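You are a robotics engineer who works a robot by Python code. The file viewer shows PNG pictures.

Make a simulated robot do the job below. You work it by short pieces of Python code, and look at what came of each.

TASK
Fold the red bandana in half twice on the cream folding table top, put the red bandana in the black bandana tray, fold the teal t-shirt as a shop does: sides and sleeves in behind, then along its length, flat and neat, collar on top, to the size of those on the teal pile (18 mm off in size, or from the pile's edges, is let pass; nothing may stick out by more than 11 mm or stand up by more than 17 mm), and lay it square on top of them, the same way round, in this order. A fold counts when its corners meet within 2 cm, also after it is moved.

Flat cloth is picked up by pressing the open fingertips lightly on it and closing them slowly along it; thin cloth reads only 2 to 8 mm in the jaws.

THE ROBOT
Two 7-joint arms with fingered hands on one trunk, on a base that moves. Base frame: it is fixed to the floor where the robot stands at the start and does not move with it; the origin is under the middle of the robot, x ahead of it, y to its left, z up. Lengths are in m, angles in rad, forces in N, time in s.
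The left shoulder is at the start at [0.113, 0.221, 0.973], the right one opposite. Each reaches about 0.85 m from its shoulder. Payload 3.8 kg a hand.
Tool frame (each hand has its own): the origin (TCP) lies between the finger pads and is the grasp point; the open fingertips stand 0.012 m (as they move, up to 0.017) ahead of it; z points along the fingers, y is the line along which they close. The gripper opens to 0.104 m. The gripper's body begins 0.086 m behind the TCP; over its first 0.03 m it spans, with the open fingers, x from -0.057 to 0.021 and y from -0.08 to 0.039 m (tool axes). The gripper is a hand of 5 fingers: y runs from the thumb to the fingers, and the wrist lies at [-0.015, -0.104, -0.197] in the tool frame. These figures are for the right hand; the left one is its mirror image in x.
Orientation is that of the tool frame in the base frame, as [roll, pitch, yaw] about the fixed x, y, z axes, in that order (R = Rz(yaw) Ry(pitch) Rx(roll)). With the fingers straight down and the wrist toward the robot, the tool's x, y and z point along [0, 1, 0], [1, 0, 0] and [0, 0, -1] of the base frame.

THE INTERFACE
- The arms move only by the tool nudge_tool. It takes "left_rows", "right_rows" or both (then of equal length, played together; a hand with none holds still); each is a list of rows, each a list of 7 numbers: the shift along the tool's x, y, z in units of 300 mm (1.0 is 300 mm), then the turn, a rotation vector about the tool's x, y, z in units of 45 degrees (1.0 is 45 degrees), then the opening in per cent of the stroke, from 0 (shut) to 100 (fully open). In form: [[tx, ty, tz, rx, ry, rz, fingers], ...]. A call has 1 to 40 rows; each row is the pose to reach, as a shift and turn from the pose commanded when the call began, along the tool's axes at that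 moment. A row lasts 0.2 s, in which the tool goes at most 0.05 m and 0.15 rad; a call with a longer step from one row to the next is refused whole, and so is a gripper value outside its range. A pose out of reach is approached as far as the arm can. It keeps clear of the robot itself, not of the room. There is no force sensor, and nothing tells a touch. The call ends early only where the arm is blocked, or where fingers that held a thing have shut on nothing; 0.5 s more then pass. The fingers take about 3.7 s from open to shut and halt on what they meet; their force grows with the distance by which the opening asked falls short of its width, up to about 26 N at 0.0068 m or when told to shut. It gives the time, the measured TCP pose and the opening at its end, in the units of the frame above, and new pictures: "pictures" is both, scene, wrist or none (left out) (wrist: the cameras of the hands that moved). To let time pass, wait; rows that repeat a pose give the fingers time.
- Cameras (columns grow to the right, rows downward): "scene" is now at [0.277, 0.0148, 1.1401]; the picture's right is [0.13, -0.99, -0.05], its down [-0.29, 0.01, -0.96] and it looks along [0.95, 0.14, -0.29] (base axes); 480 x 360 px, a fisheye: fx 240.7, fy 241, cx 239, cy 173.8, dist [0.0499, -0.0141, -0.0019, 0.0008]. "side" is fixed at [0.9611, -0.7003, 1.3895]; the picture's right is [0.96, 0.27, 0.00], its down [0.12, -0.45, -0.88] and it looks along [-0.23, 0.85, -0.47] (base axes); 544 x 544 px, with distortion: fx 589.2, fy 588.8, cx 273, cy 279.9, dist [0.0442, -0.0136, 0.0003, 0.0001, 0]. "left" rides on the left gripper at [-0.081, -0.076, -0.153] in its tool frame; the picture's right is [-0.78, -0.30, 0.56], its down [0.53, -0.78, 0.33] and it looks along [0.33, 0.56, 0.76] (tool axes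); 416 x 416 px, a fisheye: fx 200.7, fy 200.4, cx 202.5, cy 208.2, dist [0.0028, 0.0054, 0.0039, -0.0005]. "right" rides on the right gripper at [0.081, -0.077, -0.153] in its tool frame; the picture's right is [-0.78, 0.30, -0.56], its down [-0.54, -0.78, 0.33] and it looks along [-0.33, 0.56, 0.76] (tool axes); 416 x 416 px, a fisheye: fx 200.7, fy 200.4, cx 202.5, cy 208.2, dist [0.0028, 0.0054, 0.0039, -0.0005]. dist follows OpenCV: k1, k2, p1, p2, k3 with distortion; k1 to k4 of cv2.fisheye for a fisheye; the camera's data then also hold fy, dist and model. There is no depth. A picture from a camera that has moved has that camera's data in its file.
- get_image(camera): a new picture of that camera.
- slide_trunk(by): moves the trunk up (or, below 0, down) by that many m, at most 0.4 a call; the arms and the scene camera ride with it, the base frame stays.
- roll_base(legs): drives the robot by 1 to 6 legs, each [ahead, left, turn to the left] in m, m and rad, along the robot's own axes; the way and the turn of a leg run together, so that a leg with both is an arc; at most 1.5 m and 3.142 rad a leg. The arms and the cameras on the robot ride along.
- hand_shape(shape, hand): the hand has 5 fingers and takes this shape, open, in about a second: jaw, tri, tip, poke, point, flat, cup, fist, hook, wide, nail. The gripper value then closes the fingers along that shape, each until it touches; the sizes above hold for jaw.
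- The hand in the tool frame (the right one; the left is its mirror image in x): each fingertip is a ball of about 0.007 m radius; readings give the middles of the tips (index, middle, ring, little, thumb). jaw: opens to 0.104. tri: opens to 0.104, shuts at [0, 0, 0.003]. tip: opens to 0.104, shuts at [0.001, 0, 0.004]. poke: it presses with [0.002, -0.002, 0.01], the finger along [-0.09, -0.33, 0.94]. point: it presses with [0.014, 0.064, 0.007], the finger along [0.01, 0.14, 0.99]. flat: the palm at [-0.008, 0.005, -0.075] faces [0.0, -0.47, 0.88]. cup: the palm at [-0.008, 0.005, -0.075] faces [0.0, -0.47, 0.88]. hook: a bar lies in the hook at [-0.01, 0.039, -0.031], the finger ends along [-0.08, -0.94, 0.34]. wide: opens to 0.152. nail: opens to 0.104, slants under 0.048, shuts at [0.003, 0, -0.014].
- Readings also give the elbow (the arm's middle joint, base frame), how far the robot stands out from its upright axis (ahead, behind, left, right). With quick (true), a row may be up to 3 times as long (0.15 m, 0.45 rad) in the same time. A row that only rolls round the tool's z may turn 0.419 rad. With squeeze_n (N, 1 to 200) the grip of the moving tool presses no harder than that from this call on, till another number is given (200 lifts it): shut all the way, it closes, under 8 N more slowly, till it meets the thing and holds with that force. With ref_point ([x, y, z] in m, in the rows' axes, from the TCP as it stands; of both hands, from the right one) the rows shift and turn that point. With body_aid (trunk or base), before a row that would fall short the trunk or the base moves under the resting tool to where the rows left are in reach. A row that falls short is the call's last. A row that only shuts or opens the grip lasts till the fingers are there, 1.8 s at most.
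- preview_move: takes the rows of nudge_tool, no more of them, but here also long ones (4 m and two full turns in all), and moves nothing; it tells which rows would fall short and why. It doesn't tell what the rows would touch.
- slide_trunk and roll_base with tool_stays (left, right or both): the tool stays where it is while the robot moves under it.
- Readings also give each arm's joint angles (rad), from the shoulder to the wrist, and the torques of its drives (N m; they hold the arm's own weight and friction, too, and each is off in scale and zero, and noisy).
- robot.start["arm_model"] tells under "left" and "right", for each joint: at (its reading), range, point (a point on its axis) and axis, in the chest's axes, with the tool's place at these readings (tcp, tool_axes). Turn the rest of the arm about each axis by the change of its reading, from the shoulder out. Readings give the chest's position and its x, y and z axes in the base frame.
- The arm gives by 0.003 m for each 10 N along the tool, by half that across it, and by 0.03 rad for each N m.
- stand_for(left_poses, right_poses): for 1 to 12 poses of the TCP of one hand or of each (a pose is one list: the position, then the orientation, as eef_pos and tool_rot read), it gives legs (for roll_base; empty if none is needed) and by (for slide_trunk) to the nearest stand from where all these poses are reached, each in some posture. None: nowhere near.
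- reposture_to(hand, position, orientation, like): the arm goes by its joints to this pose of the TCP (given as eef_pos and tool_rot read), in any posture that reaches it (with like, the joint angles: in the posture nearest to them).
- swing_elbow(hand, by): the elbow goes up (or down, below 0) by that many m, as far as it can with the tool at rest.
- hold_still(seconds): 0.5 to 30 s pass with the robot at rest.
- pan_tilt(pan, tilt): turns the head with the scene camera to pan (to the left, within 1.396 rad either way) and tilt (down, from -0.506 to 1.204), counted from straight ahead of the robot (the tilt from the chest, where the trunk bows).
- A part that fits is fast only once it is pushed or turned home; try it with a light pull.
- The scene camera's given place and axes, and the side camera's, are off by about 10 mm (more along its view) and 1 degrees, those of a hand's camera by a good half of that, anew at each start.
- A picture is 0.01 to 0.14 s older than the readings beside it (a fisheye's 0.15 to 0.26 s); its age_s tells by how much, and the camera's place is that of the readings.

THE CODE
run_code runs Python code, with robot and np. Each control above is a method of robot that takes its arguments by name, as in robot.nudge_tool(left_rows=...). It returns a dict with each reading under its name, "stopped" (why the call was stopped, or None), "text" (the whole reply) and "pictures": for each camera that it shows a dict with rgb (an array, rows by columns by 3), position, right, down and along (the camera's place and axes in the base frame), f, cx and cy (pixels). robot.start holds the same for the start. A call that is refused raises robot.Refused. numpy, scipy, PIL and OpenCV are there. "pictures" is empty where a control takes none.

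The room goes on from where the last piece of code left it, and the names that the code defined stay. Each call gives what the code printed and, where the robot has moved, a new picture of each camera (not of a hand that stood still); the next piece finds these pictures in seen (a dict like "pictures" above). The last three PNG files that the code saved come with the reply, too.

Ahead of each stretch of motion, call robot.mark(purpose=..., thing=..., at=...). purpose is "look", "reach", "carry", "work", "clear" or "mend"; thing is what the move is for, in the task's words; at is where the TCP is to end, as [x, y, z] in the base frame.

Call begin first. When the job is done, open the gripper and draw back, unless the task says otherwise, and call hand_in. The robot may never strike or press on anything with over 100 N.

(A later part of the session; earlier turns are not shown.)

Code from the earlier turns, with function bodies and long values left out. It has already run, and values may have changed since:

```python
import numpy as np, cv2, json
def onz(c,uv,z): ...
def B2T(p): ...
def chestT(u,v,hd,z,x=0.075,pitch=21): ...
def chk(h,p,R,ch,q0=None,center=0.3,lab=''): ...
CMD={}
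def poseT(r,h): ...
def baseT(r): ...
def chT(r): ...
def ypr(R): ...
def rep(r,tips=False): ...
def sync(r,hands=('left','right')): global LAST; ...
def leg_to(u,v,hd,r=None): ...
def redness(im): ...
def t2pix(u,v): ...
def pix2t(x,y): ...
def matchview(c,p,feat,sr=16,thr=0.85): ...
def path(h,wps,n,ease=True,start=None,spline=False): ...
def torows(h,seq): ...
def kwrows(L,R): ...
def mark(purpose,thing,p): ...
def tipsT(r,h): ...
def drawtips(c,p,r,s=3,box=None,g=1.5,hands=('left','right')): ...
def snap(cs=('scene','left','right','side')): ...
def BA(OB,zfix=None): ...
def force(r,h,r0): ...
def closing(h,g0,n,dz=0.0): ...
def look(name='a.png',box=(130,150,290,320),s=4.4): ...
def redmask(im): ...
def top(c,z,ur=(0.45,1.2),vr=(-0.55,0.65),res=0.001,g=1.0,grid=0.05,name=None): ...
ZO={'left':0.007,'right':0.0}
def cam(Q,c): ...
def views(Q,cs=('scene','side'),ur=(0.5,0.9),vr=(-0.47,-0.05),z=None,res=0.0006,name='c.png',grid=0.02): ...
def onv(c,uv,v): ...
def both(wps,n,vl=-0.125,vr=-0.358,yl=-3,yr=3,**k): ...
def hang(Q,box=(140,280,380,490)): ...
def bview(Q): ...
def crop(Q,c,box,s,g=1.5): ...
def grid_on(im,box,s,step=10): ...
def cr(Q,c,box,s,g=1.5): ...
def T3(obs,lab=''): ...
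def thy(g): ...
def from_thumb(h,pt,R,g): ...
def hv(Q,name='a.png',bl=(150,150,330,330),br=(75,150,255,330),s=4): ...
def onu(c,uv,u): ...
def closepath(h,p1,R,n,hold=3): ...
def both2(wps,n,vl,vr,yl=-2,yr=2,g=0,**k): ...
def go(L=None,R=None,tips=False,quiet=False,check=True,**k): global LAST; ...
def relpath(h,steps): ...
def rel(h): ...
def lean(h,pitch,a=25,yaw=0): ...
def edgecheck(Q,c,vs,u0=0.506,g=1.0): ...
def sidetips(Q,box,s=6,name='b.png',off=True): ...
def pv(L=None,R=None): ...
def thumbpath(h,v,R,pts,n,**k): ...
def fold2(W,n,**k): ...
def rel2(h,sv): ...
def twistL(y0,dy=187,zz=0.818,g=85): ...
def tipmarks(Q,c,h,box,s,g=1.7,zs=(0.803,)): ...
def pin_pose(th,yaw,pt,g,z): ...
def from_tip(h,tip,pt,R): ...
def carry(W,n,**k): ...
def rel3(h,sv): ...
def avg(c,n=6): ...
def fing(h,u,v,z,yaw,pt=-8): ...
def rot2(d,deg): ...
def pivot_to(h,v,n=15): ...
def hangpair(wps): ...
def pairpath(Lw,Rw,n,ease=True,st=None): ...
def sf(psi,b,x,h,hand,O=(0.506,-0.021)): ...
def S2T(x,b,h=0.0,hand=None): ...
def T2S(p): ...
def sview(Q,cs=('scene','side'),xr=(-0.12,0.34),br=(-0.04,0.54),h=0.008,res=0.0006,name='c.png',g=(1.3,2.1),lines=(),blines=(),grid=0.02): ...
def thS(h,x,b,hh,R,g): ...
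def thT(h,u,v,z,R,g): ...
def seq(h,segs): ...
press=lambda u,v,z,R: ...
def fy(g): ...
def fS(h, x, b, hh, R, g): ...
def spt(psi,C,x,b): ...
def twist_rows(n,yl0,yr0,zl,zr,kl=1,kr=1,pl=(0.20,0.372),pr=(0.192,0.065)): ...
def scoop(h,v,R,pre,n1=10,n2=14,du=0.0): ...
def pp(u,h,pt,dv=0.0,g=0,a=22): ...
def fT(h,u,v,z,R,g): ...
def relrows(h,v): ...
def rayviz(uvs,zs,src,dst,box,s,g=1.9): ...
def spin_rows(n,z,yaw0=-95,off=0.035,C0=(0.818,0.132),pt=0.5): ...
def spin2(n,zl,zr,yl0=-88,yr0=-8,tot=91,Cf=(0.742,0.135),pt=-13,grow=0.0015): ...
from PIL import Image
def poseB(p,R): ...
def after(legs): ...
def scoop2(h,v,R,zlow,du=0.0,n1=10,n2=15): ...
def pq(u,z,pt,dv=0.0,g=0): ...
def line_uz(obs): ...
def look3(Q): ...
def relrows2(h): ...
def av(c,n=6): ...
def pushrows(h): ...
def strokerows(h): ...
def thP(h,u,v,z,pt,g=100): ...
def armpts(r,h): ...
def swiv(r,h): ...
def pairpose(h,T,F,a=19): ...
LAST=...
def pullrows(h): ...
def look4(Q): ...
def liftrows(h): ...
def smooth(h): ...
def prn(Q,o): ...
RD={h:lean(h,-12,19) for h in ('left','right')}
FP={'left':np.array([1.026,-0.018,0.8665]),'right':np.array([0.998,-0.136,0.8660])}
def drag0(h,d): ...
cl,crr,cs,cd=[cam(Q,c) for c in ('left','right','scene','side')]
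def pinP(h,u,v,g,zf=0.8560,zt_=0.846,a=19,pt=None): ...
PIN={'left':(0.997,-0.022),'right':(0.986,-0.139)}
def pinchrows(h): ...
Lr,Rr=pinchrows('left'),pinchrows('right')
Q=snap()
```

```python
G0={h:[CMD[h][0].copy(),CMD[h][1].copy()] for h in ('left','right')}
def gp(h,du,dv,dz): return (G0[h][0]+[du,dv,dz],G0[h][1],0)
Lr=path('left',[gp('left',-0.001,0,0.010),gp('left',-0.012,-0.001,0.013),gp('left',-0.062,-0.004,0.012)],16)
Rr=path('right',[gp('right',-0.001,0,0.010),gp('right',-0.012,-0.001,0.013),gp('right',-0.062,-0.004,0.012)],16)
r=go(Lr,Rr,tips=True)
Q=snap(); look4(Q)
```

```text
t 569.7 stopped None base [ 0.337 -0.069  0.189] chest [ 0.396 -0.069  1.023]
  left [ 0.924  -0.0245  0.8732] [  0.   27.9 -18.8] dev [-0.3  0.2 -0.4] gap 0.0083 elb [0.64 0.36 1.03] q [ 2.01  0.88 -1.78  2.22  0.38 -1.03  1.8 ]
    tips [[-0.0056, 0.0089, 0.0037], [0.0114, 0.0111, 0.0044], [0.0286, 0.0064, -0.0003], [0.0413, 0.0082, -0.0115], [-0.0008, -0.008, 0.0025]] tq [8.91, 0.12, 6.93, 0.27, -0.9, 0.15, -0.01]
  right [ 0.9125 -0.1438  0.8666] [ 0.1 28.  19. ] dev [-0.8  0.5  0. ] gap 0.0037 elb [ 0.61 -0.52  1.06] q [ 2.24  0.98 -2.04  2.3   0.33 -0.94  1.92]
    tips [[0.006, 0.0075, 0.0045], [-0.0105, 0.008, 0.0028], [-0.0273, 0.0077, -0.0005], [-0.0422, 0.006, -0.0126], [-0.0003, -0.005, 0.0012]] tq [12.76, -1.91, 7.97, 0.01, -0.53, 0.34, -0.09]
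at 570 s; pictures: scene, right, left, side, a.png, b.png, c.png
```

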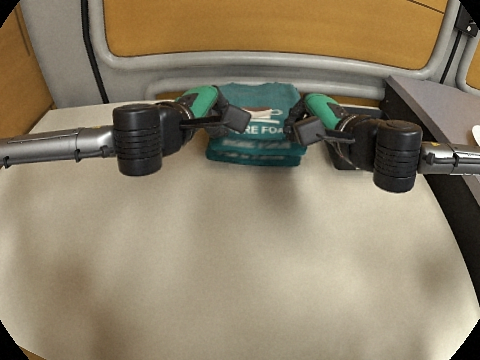

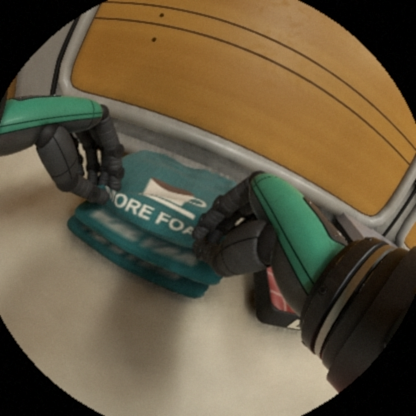

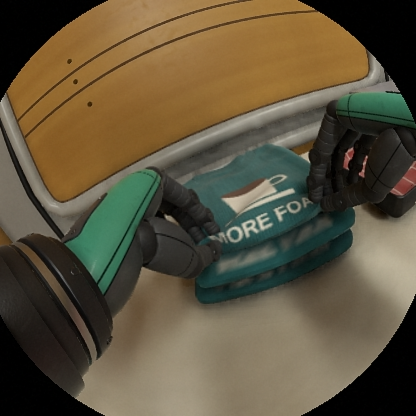

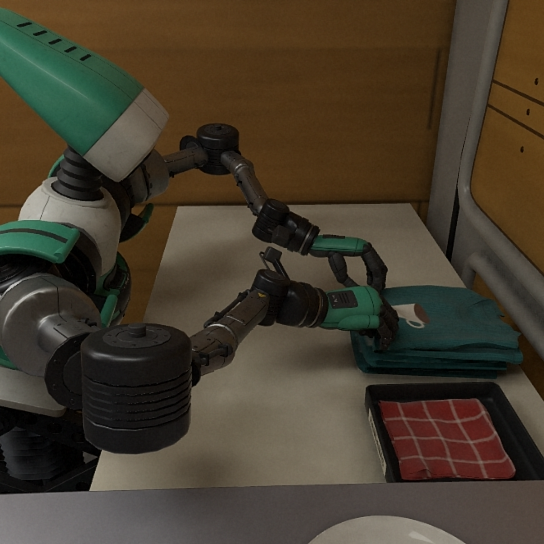

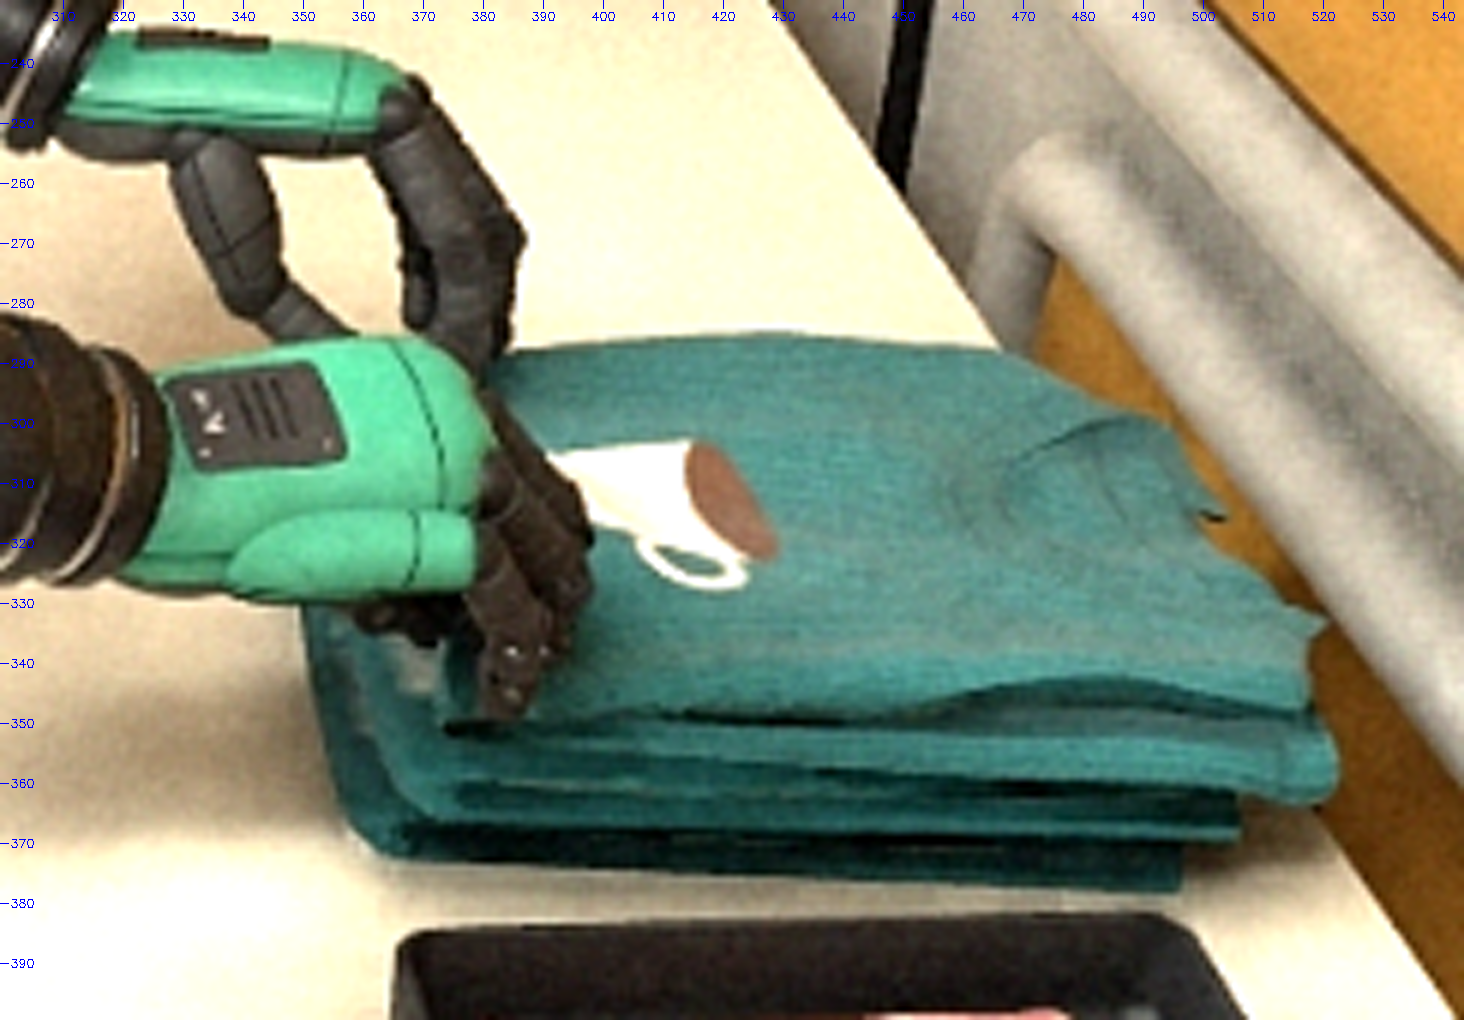

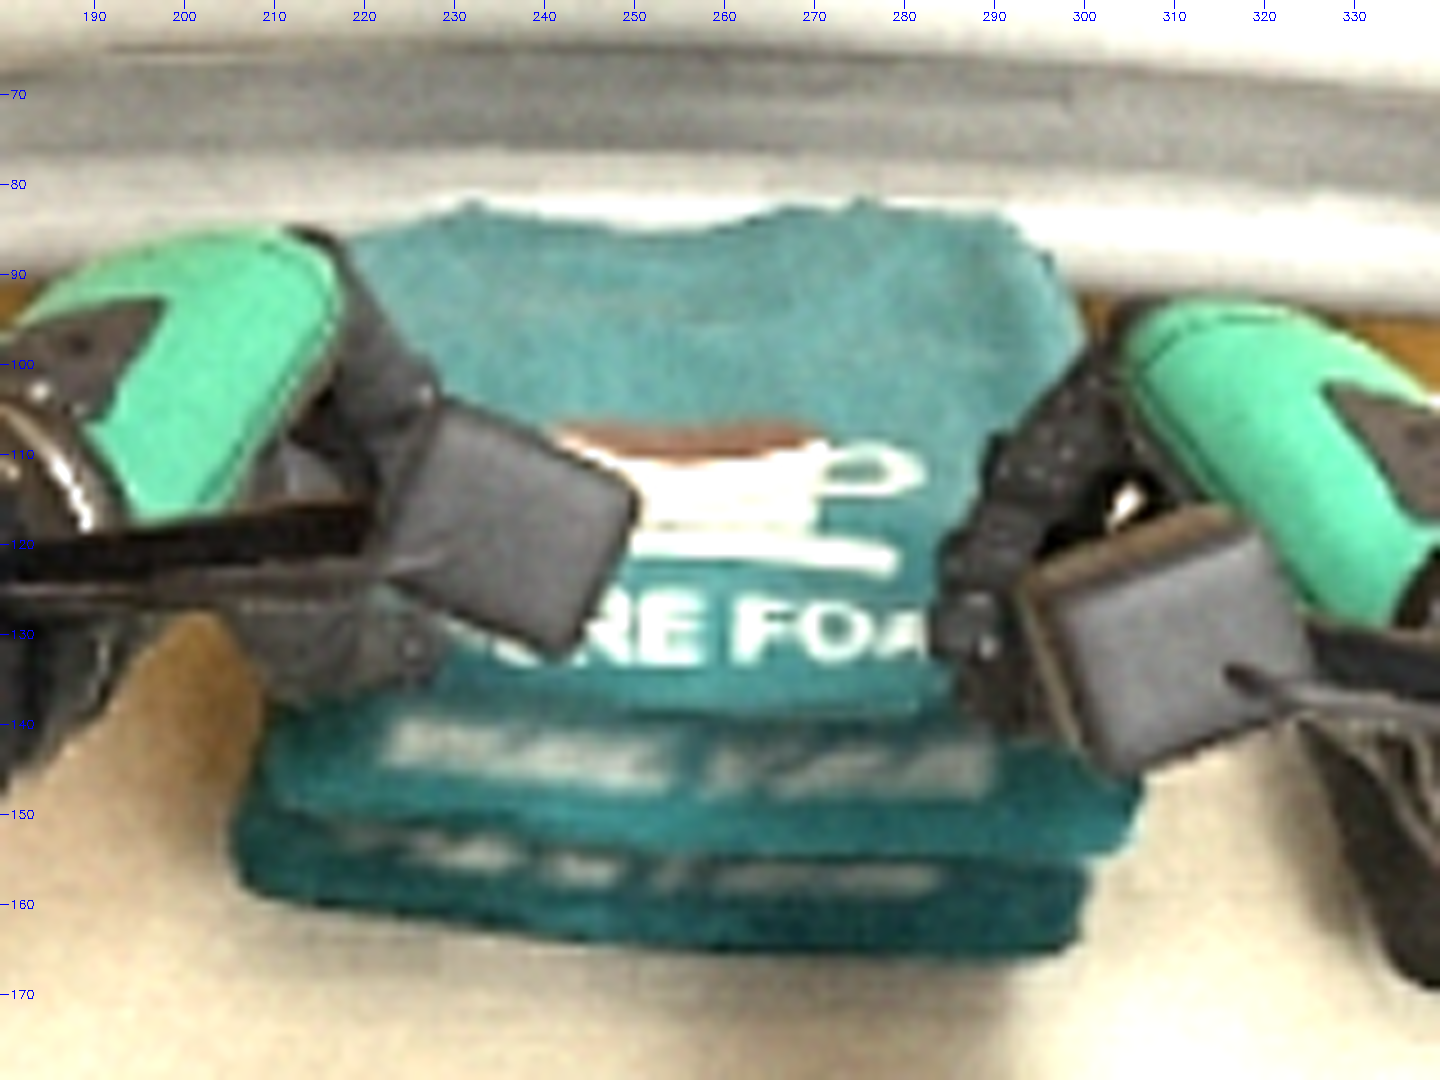

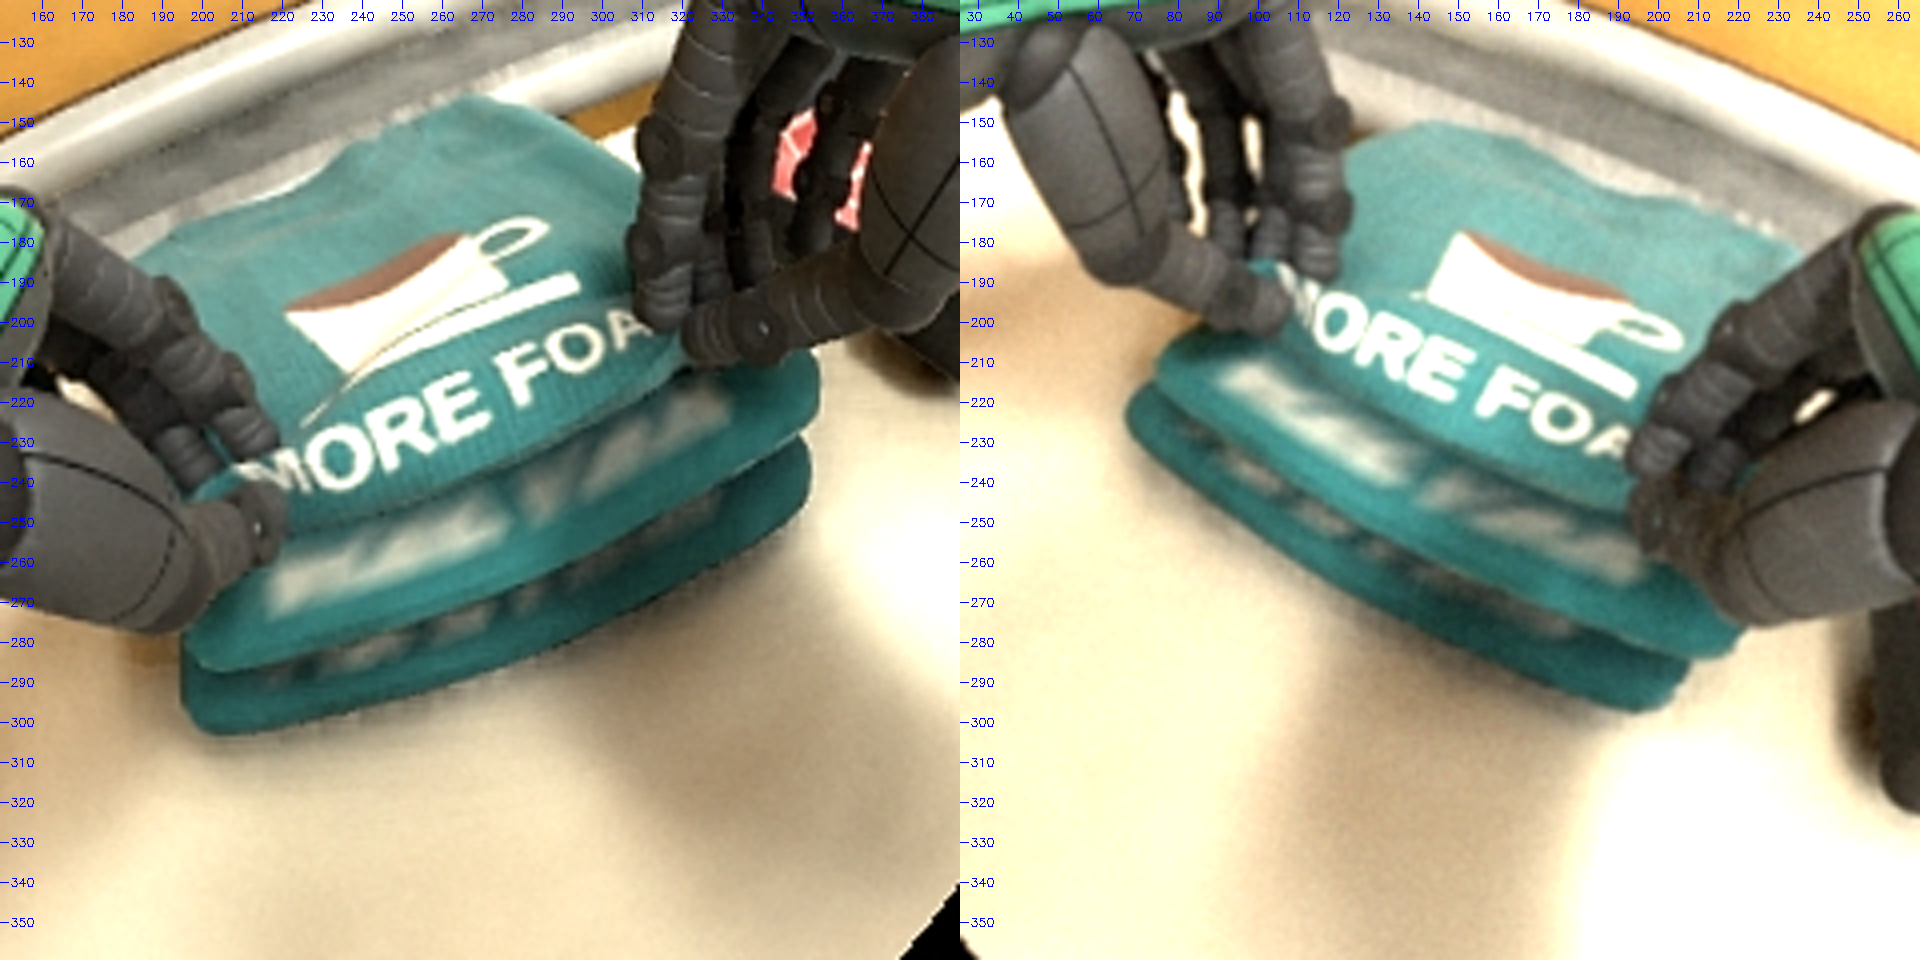

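```python
import inspect
print(PIN, G0)
Q=snap()
look3(Q)
```

```text
{'left': (0.997, -0.022), 'right': (0.986, -0.139)} {'left': [array([ 0.98628899, -0.02069773,  0.86158832]), array([[ 0.15284499,  0.88294759,  0.44389408],
       [ 0.94551858,  0.        , -0.32556815],
       [-0.28745962,  0.46947156, -0.83484335]])], 'right': [array([ 0.97528899, -0.14030227,  0.85458832]), array([[-0.15284499,  0.88294759,  0.44389408],
       [ 0.94551858,  0.        ,  0.32556815],
       [ 0.28745962,  0.46947156, -0.83484335]])]}
at 570 s; pictures: a.png, b.png, c.png
```

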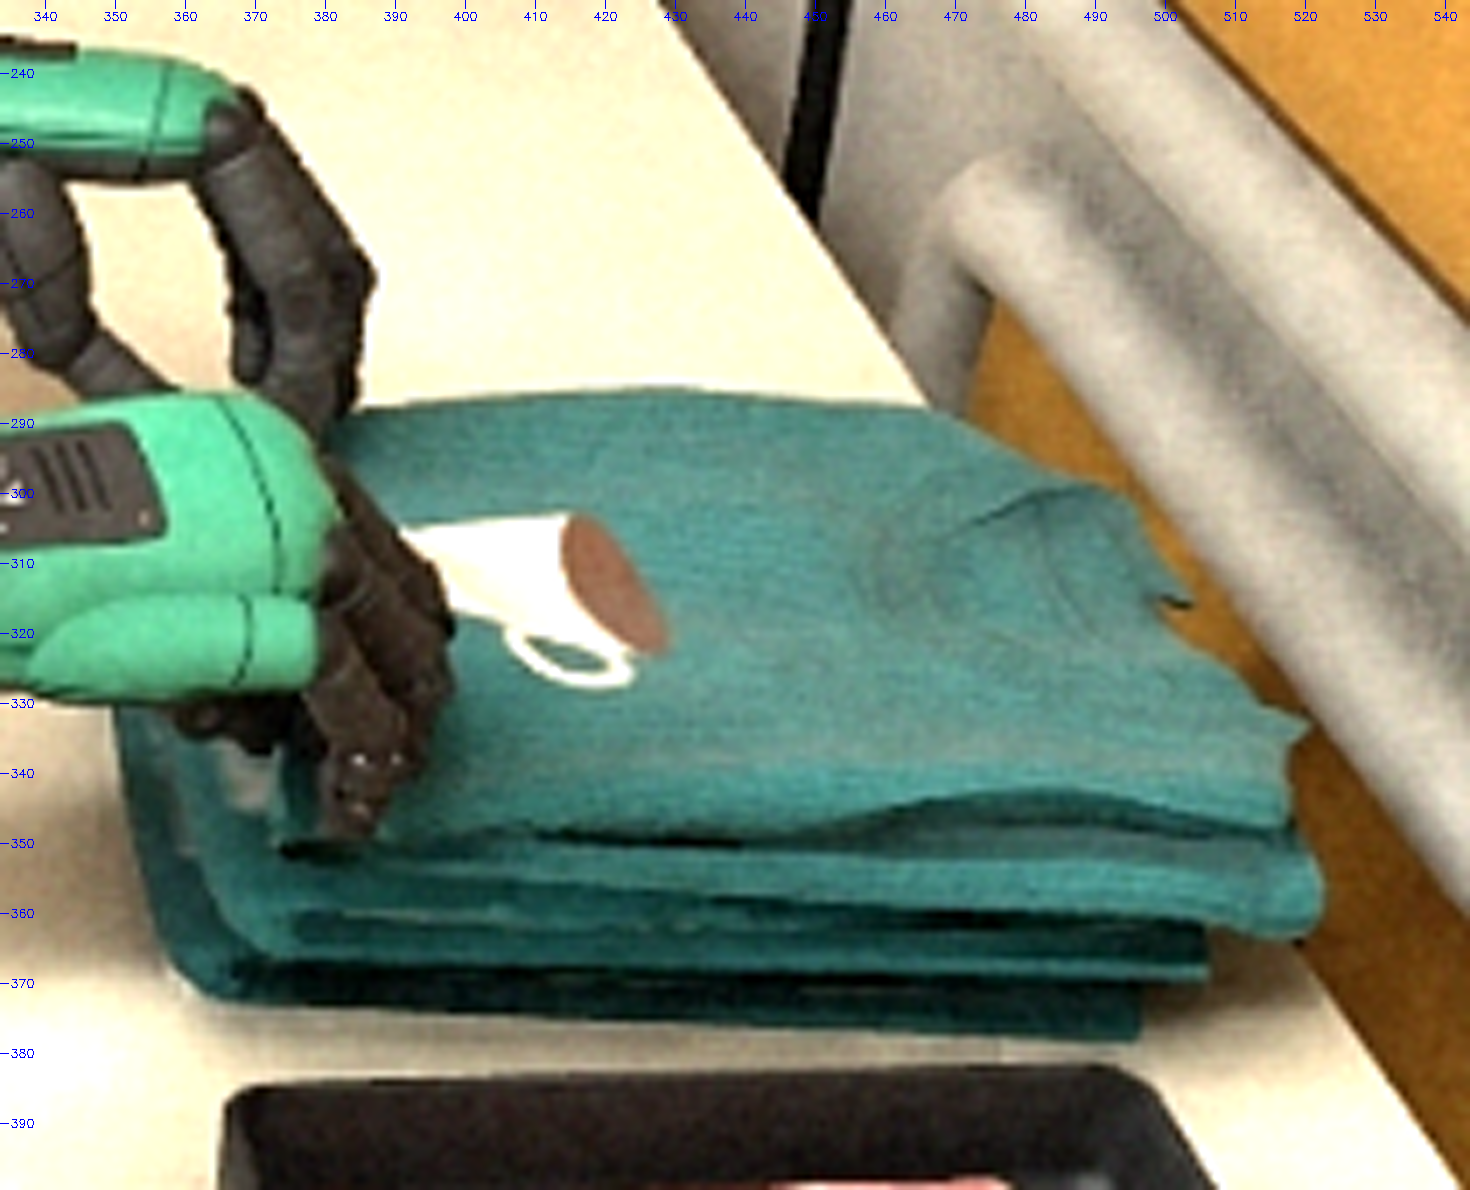

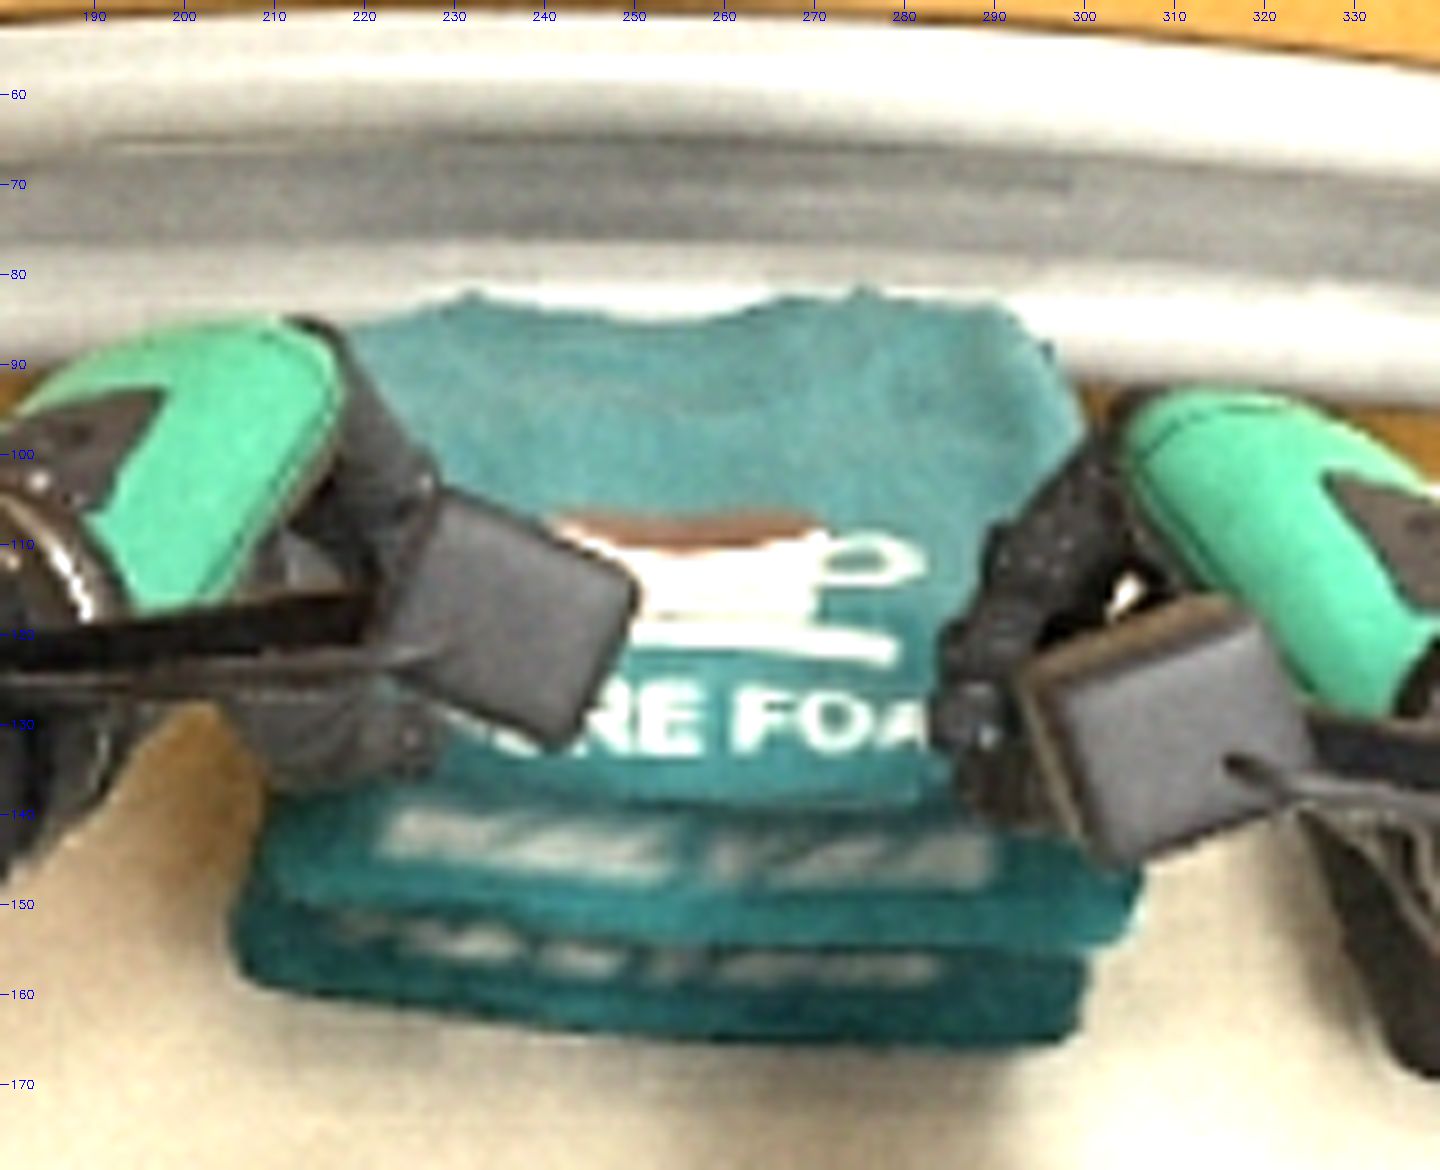

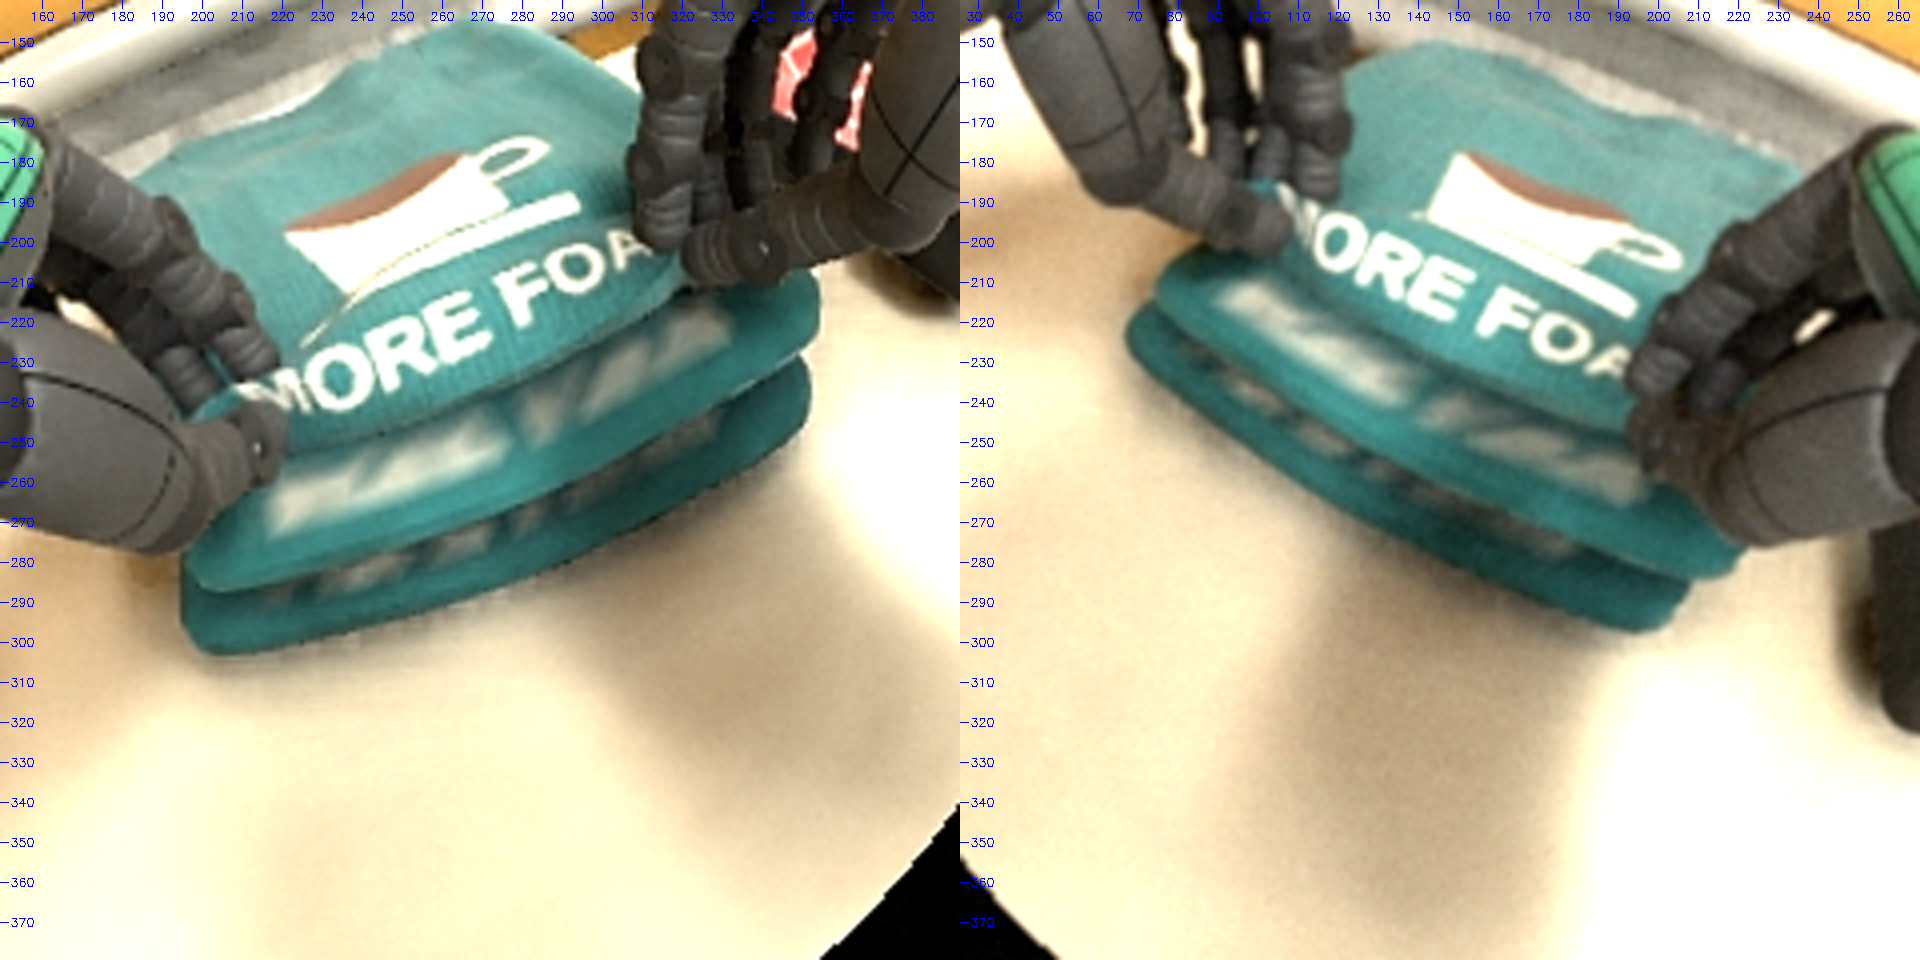

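```python
o=prn(Q,dict(saucR=dict(l=(294,191),r=(194.7,216.3),s=(279,122.5)),cupR=dict(l=(267.5,178.5),r=(194.7,195.5),s=(271,108.5),d=(428,322.5)),cupL=dict(l=(221,198),r=(151,177.5),d=(415,303.5)),
 tipL=dict(s=(232,82),d=(503.5,316)),tipR=dict(s=(275.5,81.7),d=(521,333))))
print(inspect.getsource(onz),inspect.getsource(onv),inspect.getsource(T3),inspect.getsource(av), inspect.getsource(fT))
cd=cam(Q,'side'); cs=cam(Q,'scene')
for nm,uv,z in (('hemR',(522,357),0.843),('hemRlow',(515,363.5),0.836),('shR',(517,348),0.852),('pileR',(506,361),0.839),('pileRlow',(506,369),0.822),('spineR',(374,351),0.85),('pile spR',(368,360),0.83),('Lsh',(465,288),0.85),('Ledge',(428,285),0.855),('Ledge2',(390,288),0.855),('L2',(495,301),0.85)):
    print(nm,np.round(onz(cd,uv,z),4))
```

```text
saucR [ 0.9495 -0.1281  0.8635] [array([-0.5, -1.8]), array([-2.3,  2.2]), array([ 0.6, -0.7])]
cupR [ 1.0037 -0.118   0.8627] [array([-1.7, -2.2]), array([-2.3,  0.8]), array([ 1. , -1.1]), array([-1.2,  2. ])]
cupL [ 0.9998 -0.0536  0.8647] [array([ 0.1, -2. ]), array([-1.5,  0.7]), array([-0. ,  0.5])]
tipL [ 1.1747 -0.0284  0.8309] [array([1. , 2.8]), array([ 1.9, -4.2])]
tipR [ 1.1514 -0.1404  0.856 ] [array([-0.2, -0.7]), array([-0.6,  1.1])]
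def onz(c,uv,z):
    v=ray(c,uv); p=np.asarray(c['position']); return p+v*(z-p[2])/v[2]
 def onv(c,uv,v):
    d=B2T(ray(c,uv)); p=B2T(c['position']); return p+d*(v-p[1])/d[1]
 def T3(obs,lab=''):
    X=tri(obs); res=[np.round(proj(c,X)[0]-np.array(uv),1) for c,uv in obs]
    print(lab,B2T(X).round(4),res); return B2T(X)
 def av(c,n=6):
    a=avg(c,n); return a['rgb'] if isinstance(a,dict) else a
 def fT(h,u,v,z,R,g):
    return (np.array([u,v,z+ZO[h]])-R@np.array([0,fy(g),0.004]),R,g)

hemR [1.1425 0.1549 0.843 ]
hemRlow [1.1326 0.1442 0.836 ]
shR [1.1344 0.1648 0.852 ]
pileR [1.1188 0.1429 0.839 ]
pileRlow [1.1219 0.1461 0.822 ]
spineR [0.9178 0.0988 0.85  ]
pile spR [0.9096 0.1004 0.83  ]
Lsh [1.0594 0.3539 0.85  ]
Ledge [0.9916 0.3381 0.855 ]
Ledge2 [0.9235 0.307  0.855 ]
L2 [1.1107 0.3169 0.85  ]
at 570 s; pictures: none, as the robot has not moved
```

```python
for nm,uv,z in (('hemR',(522,357),0.843),('hemRlow',(515,363.5),0.836),('shR',(517,348),0.852),('pileR',(506,361),0.839),('pileRlow',(506,369),0.822),('pileRlow near',(375,365),0.822),('spineR',(374,351),0.85),('pile spR',(368,360),0.83),('Lsh',(465,288),0.85),('Ledge',(428,285),0.855),('Ledge2',(390,288),0.855),('L2',(495,301),0.85),('tipL',(503.5,316),0.852),('topR mid',(430,348.5),0.852),('botR mid',(430,357),0.84),('botR far',(480,360.5),0.84)):
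    print(nm,np.round(B2T(onz(cd,uv,z)),4))
for nm,uv,z in (('tipL',(232,82),0.853),('tipR',(275.5,81.7),0.853),('shR',(290,83.5),0.853),('R2',(300,96),0.86),('spine',(260,139.5),0.85),('L',(219,86),0.853)):
    print(nm,np.round(B2T(onz(cs,uv,z)),4))
A=av('side',8)
Image.fromarray(cr({'side':{'rgb':A}},'side',(420,270,540,380),12,2.6)).save('a.png')
```

```text
hemR [ 1.1379 -0.1859  0.843 ]
hemRlow [ 1.1253 -0.1932  0.836 ]
shR [ 1.1331 -0.1741  0.852 ]
pileR [ 1.1117 -0.1904  0.839 ]
pileRlow [ 1.1156 -0.1883  0.822 ]
pileRlow near [ 0.9106 -0.1727  0.822 ]
spineR [ 0.9065 -0.1739  0.85  ]
pile spR [ 0.8992 -0.1699  0.83  ]
Lsh [1.1166 0.0287 0.85  ]
Ledge [1.0471 0.0334 0.855 ]
Ledge2 [0.9729 0.0236 0.855 ]
L2 [ 1.1548 -0.0217  0.85  ]
tipL [ 1.1487 -0.0772  0.852 ]
topR mid [ 0.9957 -0.1722  0.852 ]
botR mid [ 0.9955 -0.1783  0.84  ]
botR far [ 1.071  -0.1896  0.84  ]
tipL [ 1.1462 -0.0273  0.853 ]
tipR [ 1.1535 -0.1415  0.853 ]
shR [ 1.1464 -0.1793  0.853 ]
R2 [ 1.0658 -0.1902  0.86  ]
spine [ 0.9101 -0.0888  0.85  ]
L [1.1228 0.0046 0.853 ]
at 570 s; pictures: a.png
```

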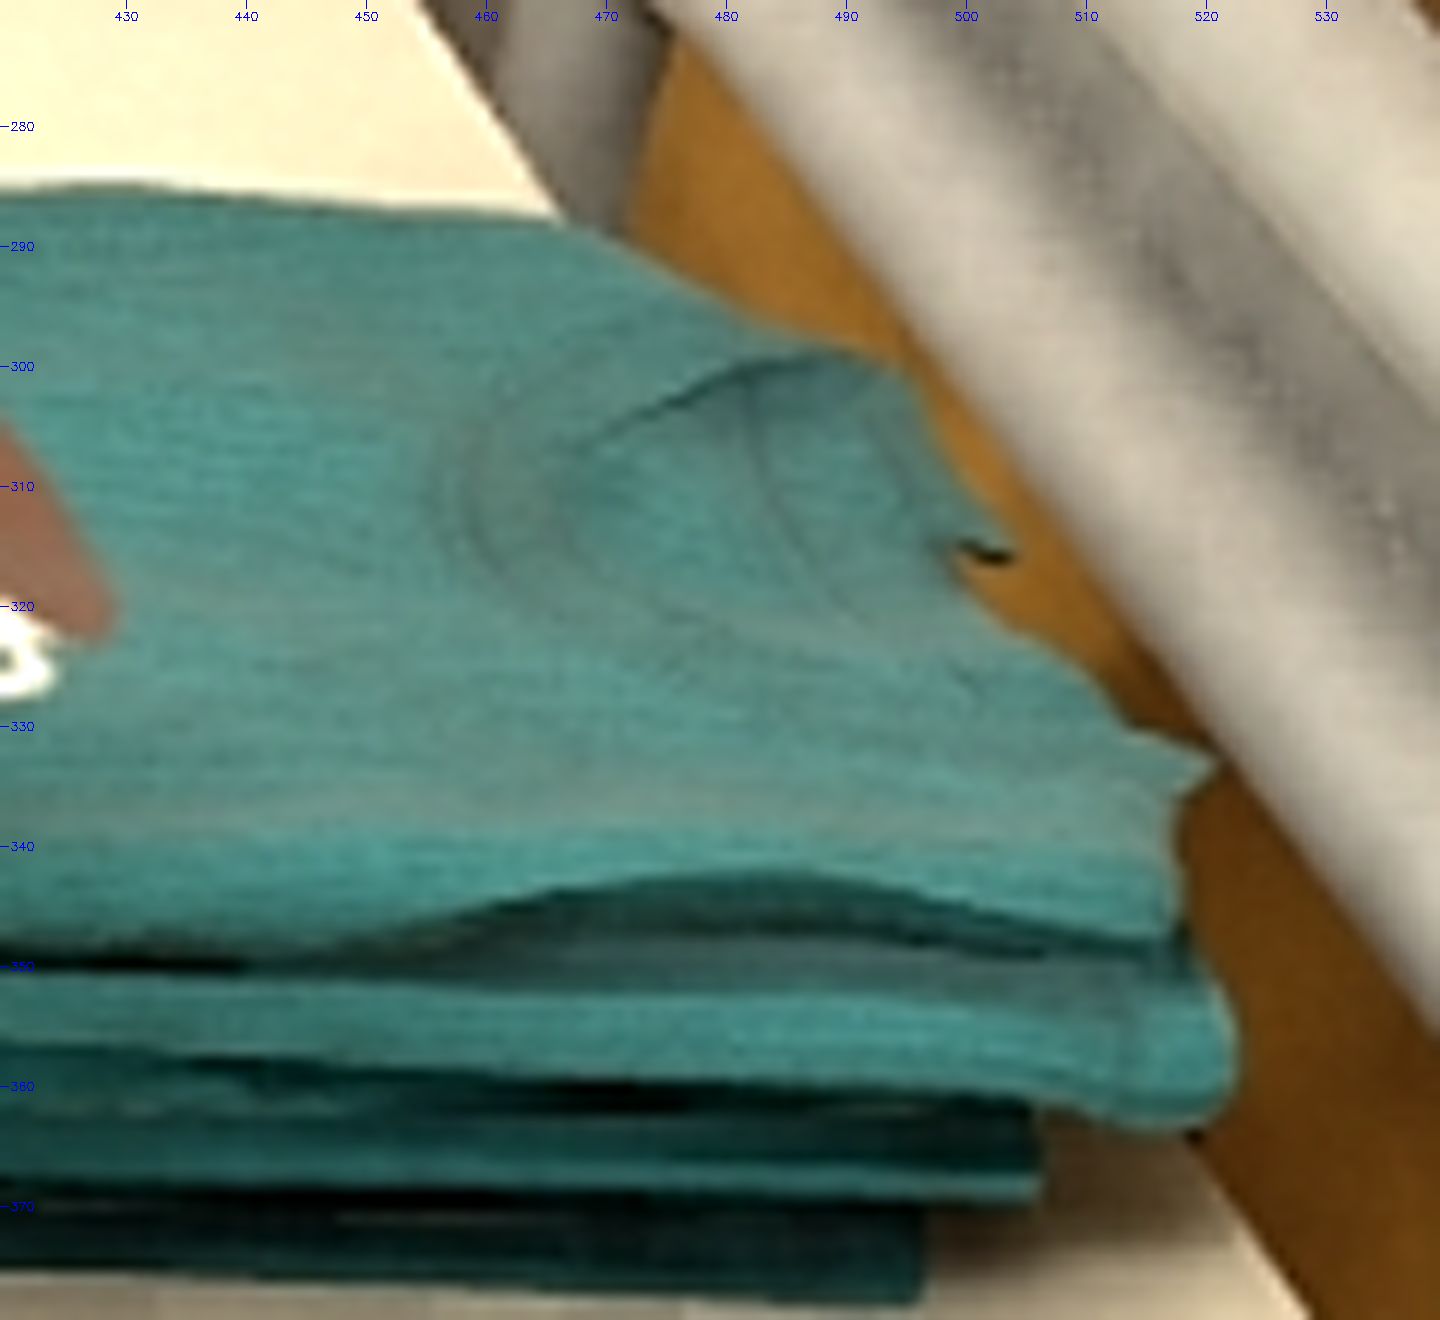

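```python
Ar=av('right',6); Al=av('left',6); As=av('scene',6)
Image.fromarray(cr({'right':{'rgb':Ar}},'right',(90,130,250,230),9,2.0)).save('a.png')
Image.fromarray(cr({'left':{'rgb':Al}},'left',(165,130,325,230),9,2.0)).save('b.png')
crr=cam(Q,'right'); cl=cam(Q,'left')
# left-edge silhouette rays in the side camera
for uv in ((390,288),(410,286),(428,285),(450,286.7),(466,288),(475,292),(483,297),(494,300)):
    print(uv,[np.round(B2T(onz(cd,uv,z))[:2],3).tolist() for z in (0.85,0.86,0.87)])
```

```text
(390, 288) [[0.975, 0.033], [0.971, 0.015], [0.966, -0.004]]
(410, 286) [[1.015, 0.04], [1.009, 0.021], [1.004, 0.003]]
(428, 285) [[1.05, 0.043], [1.044, 0.024], [1.038, 0.006]]
(450, 286.7) [[1.09, 0.035], [1.083, 0.016], [1.076, -0.002]]
(466, 288) [[1.118, 0.029], [1.111, 0.011], [1.104, -0.008]]
(475, 292) [[1.13, 0.013], [1.122, -0.005], [1.115, -0.023]]
(483, 297) [[1.138, -0.007], [1.131, -0.024], [1.123, -0.041]]
(494, 300) [[1.154, -0.018], [1.146, -0.035], [1.138, -0.053]]
at 570 s; pictures: a.png, b.png
```

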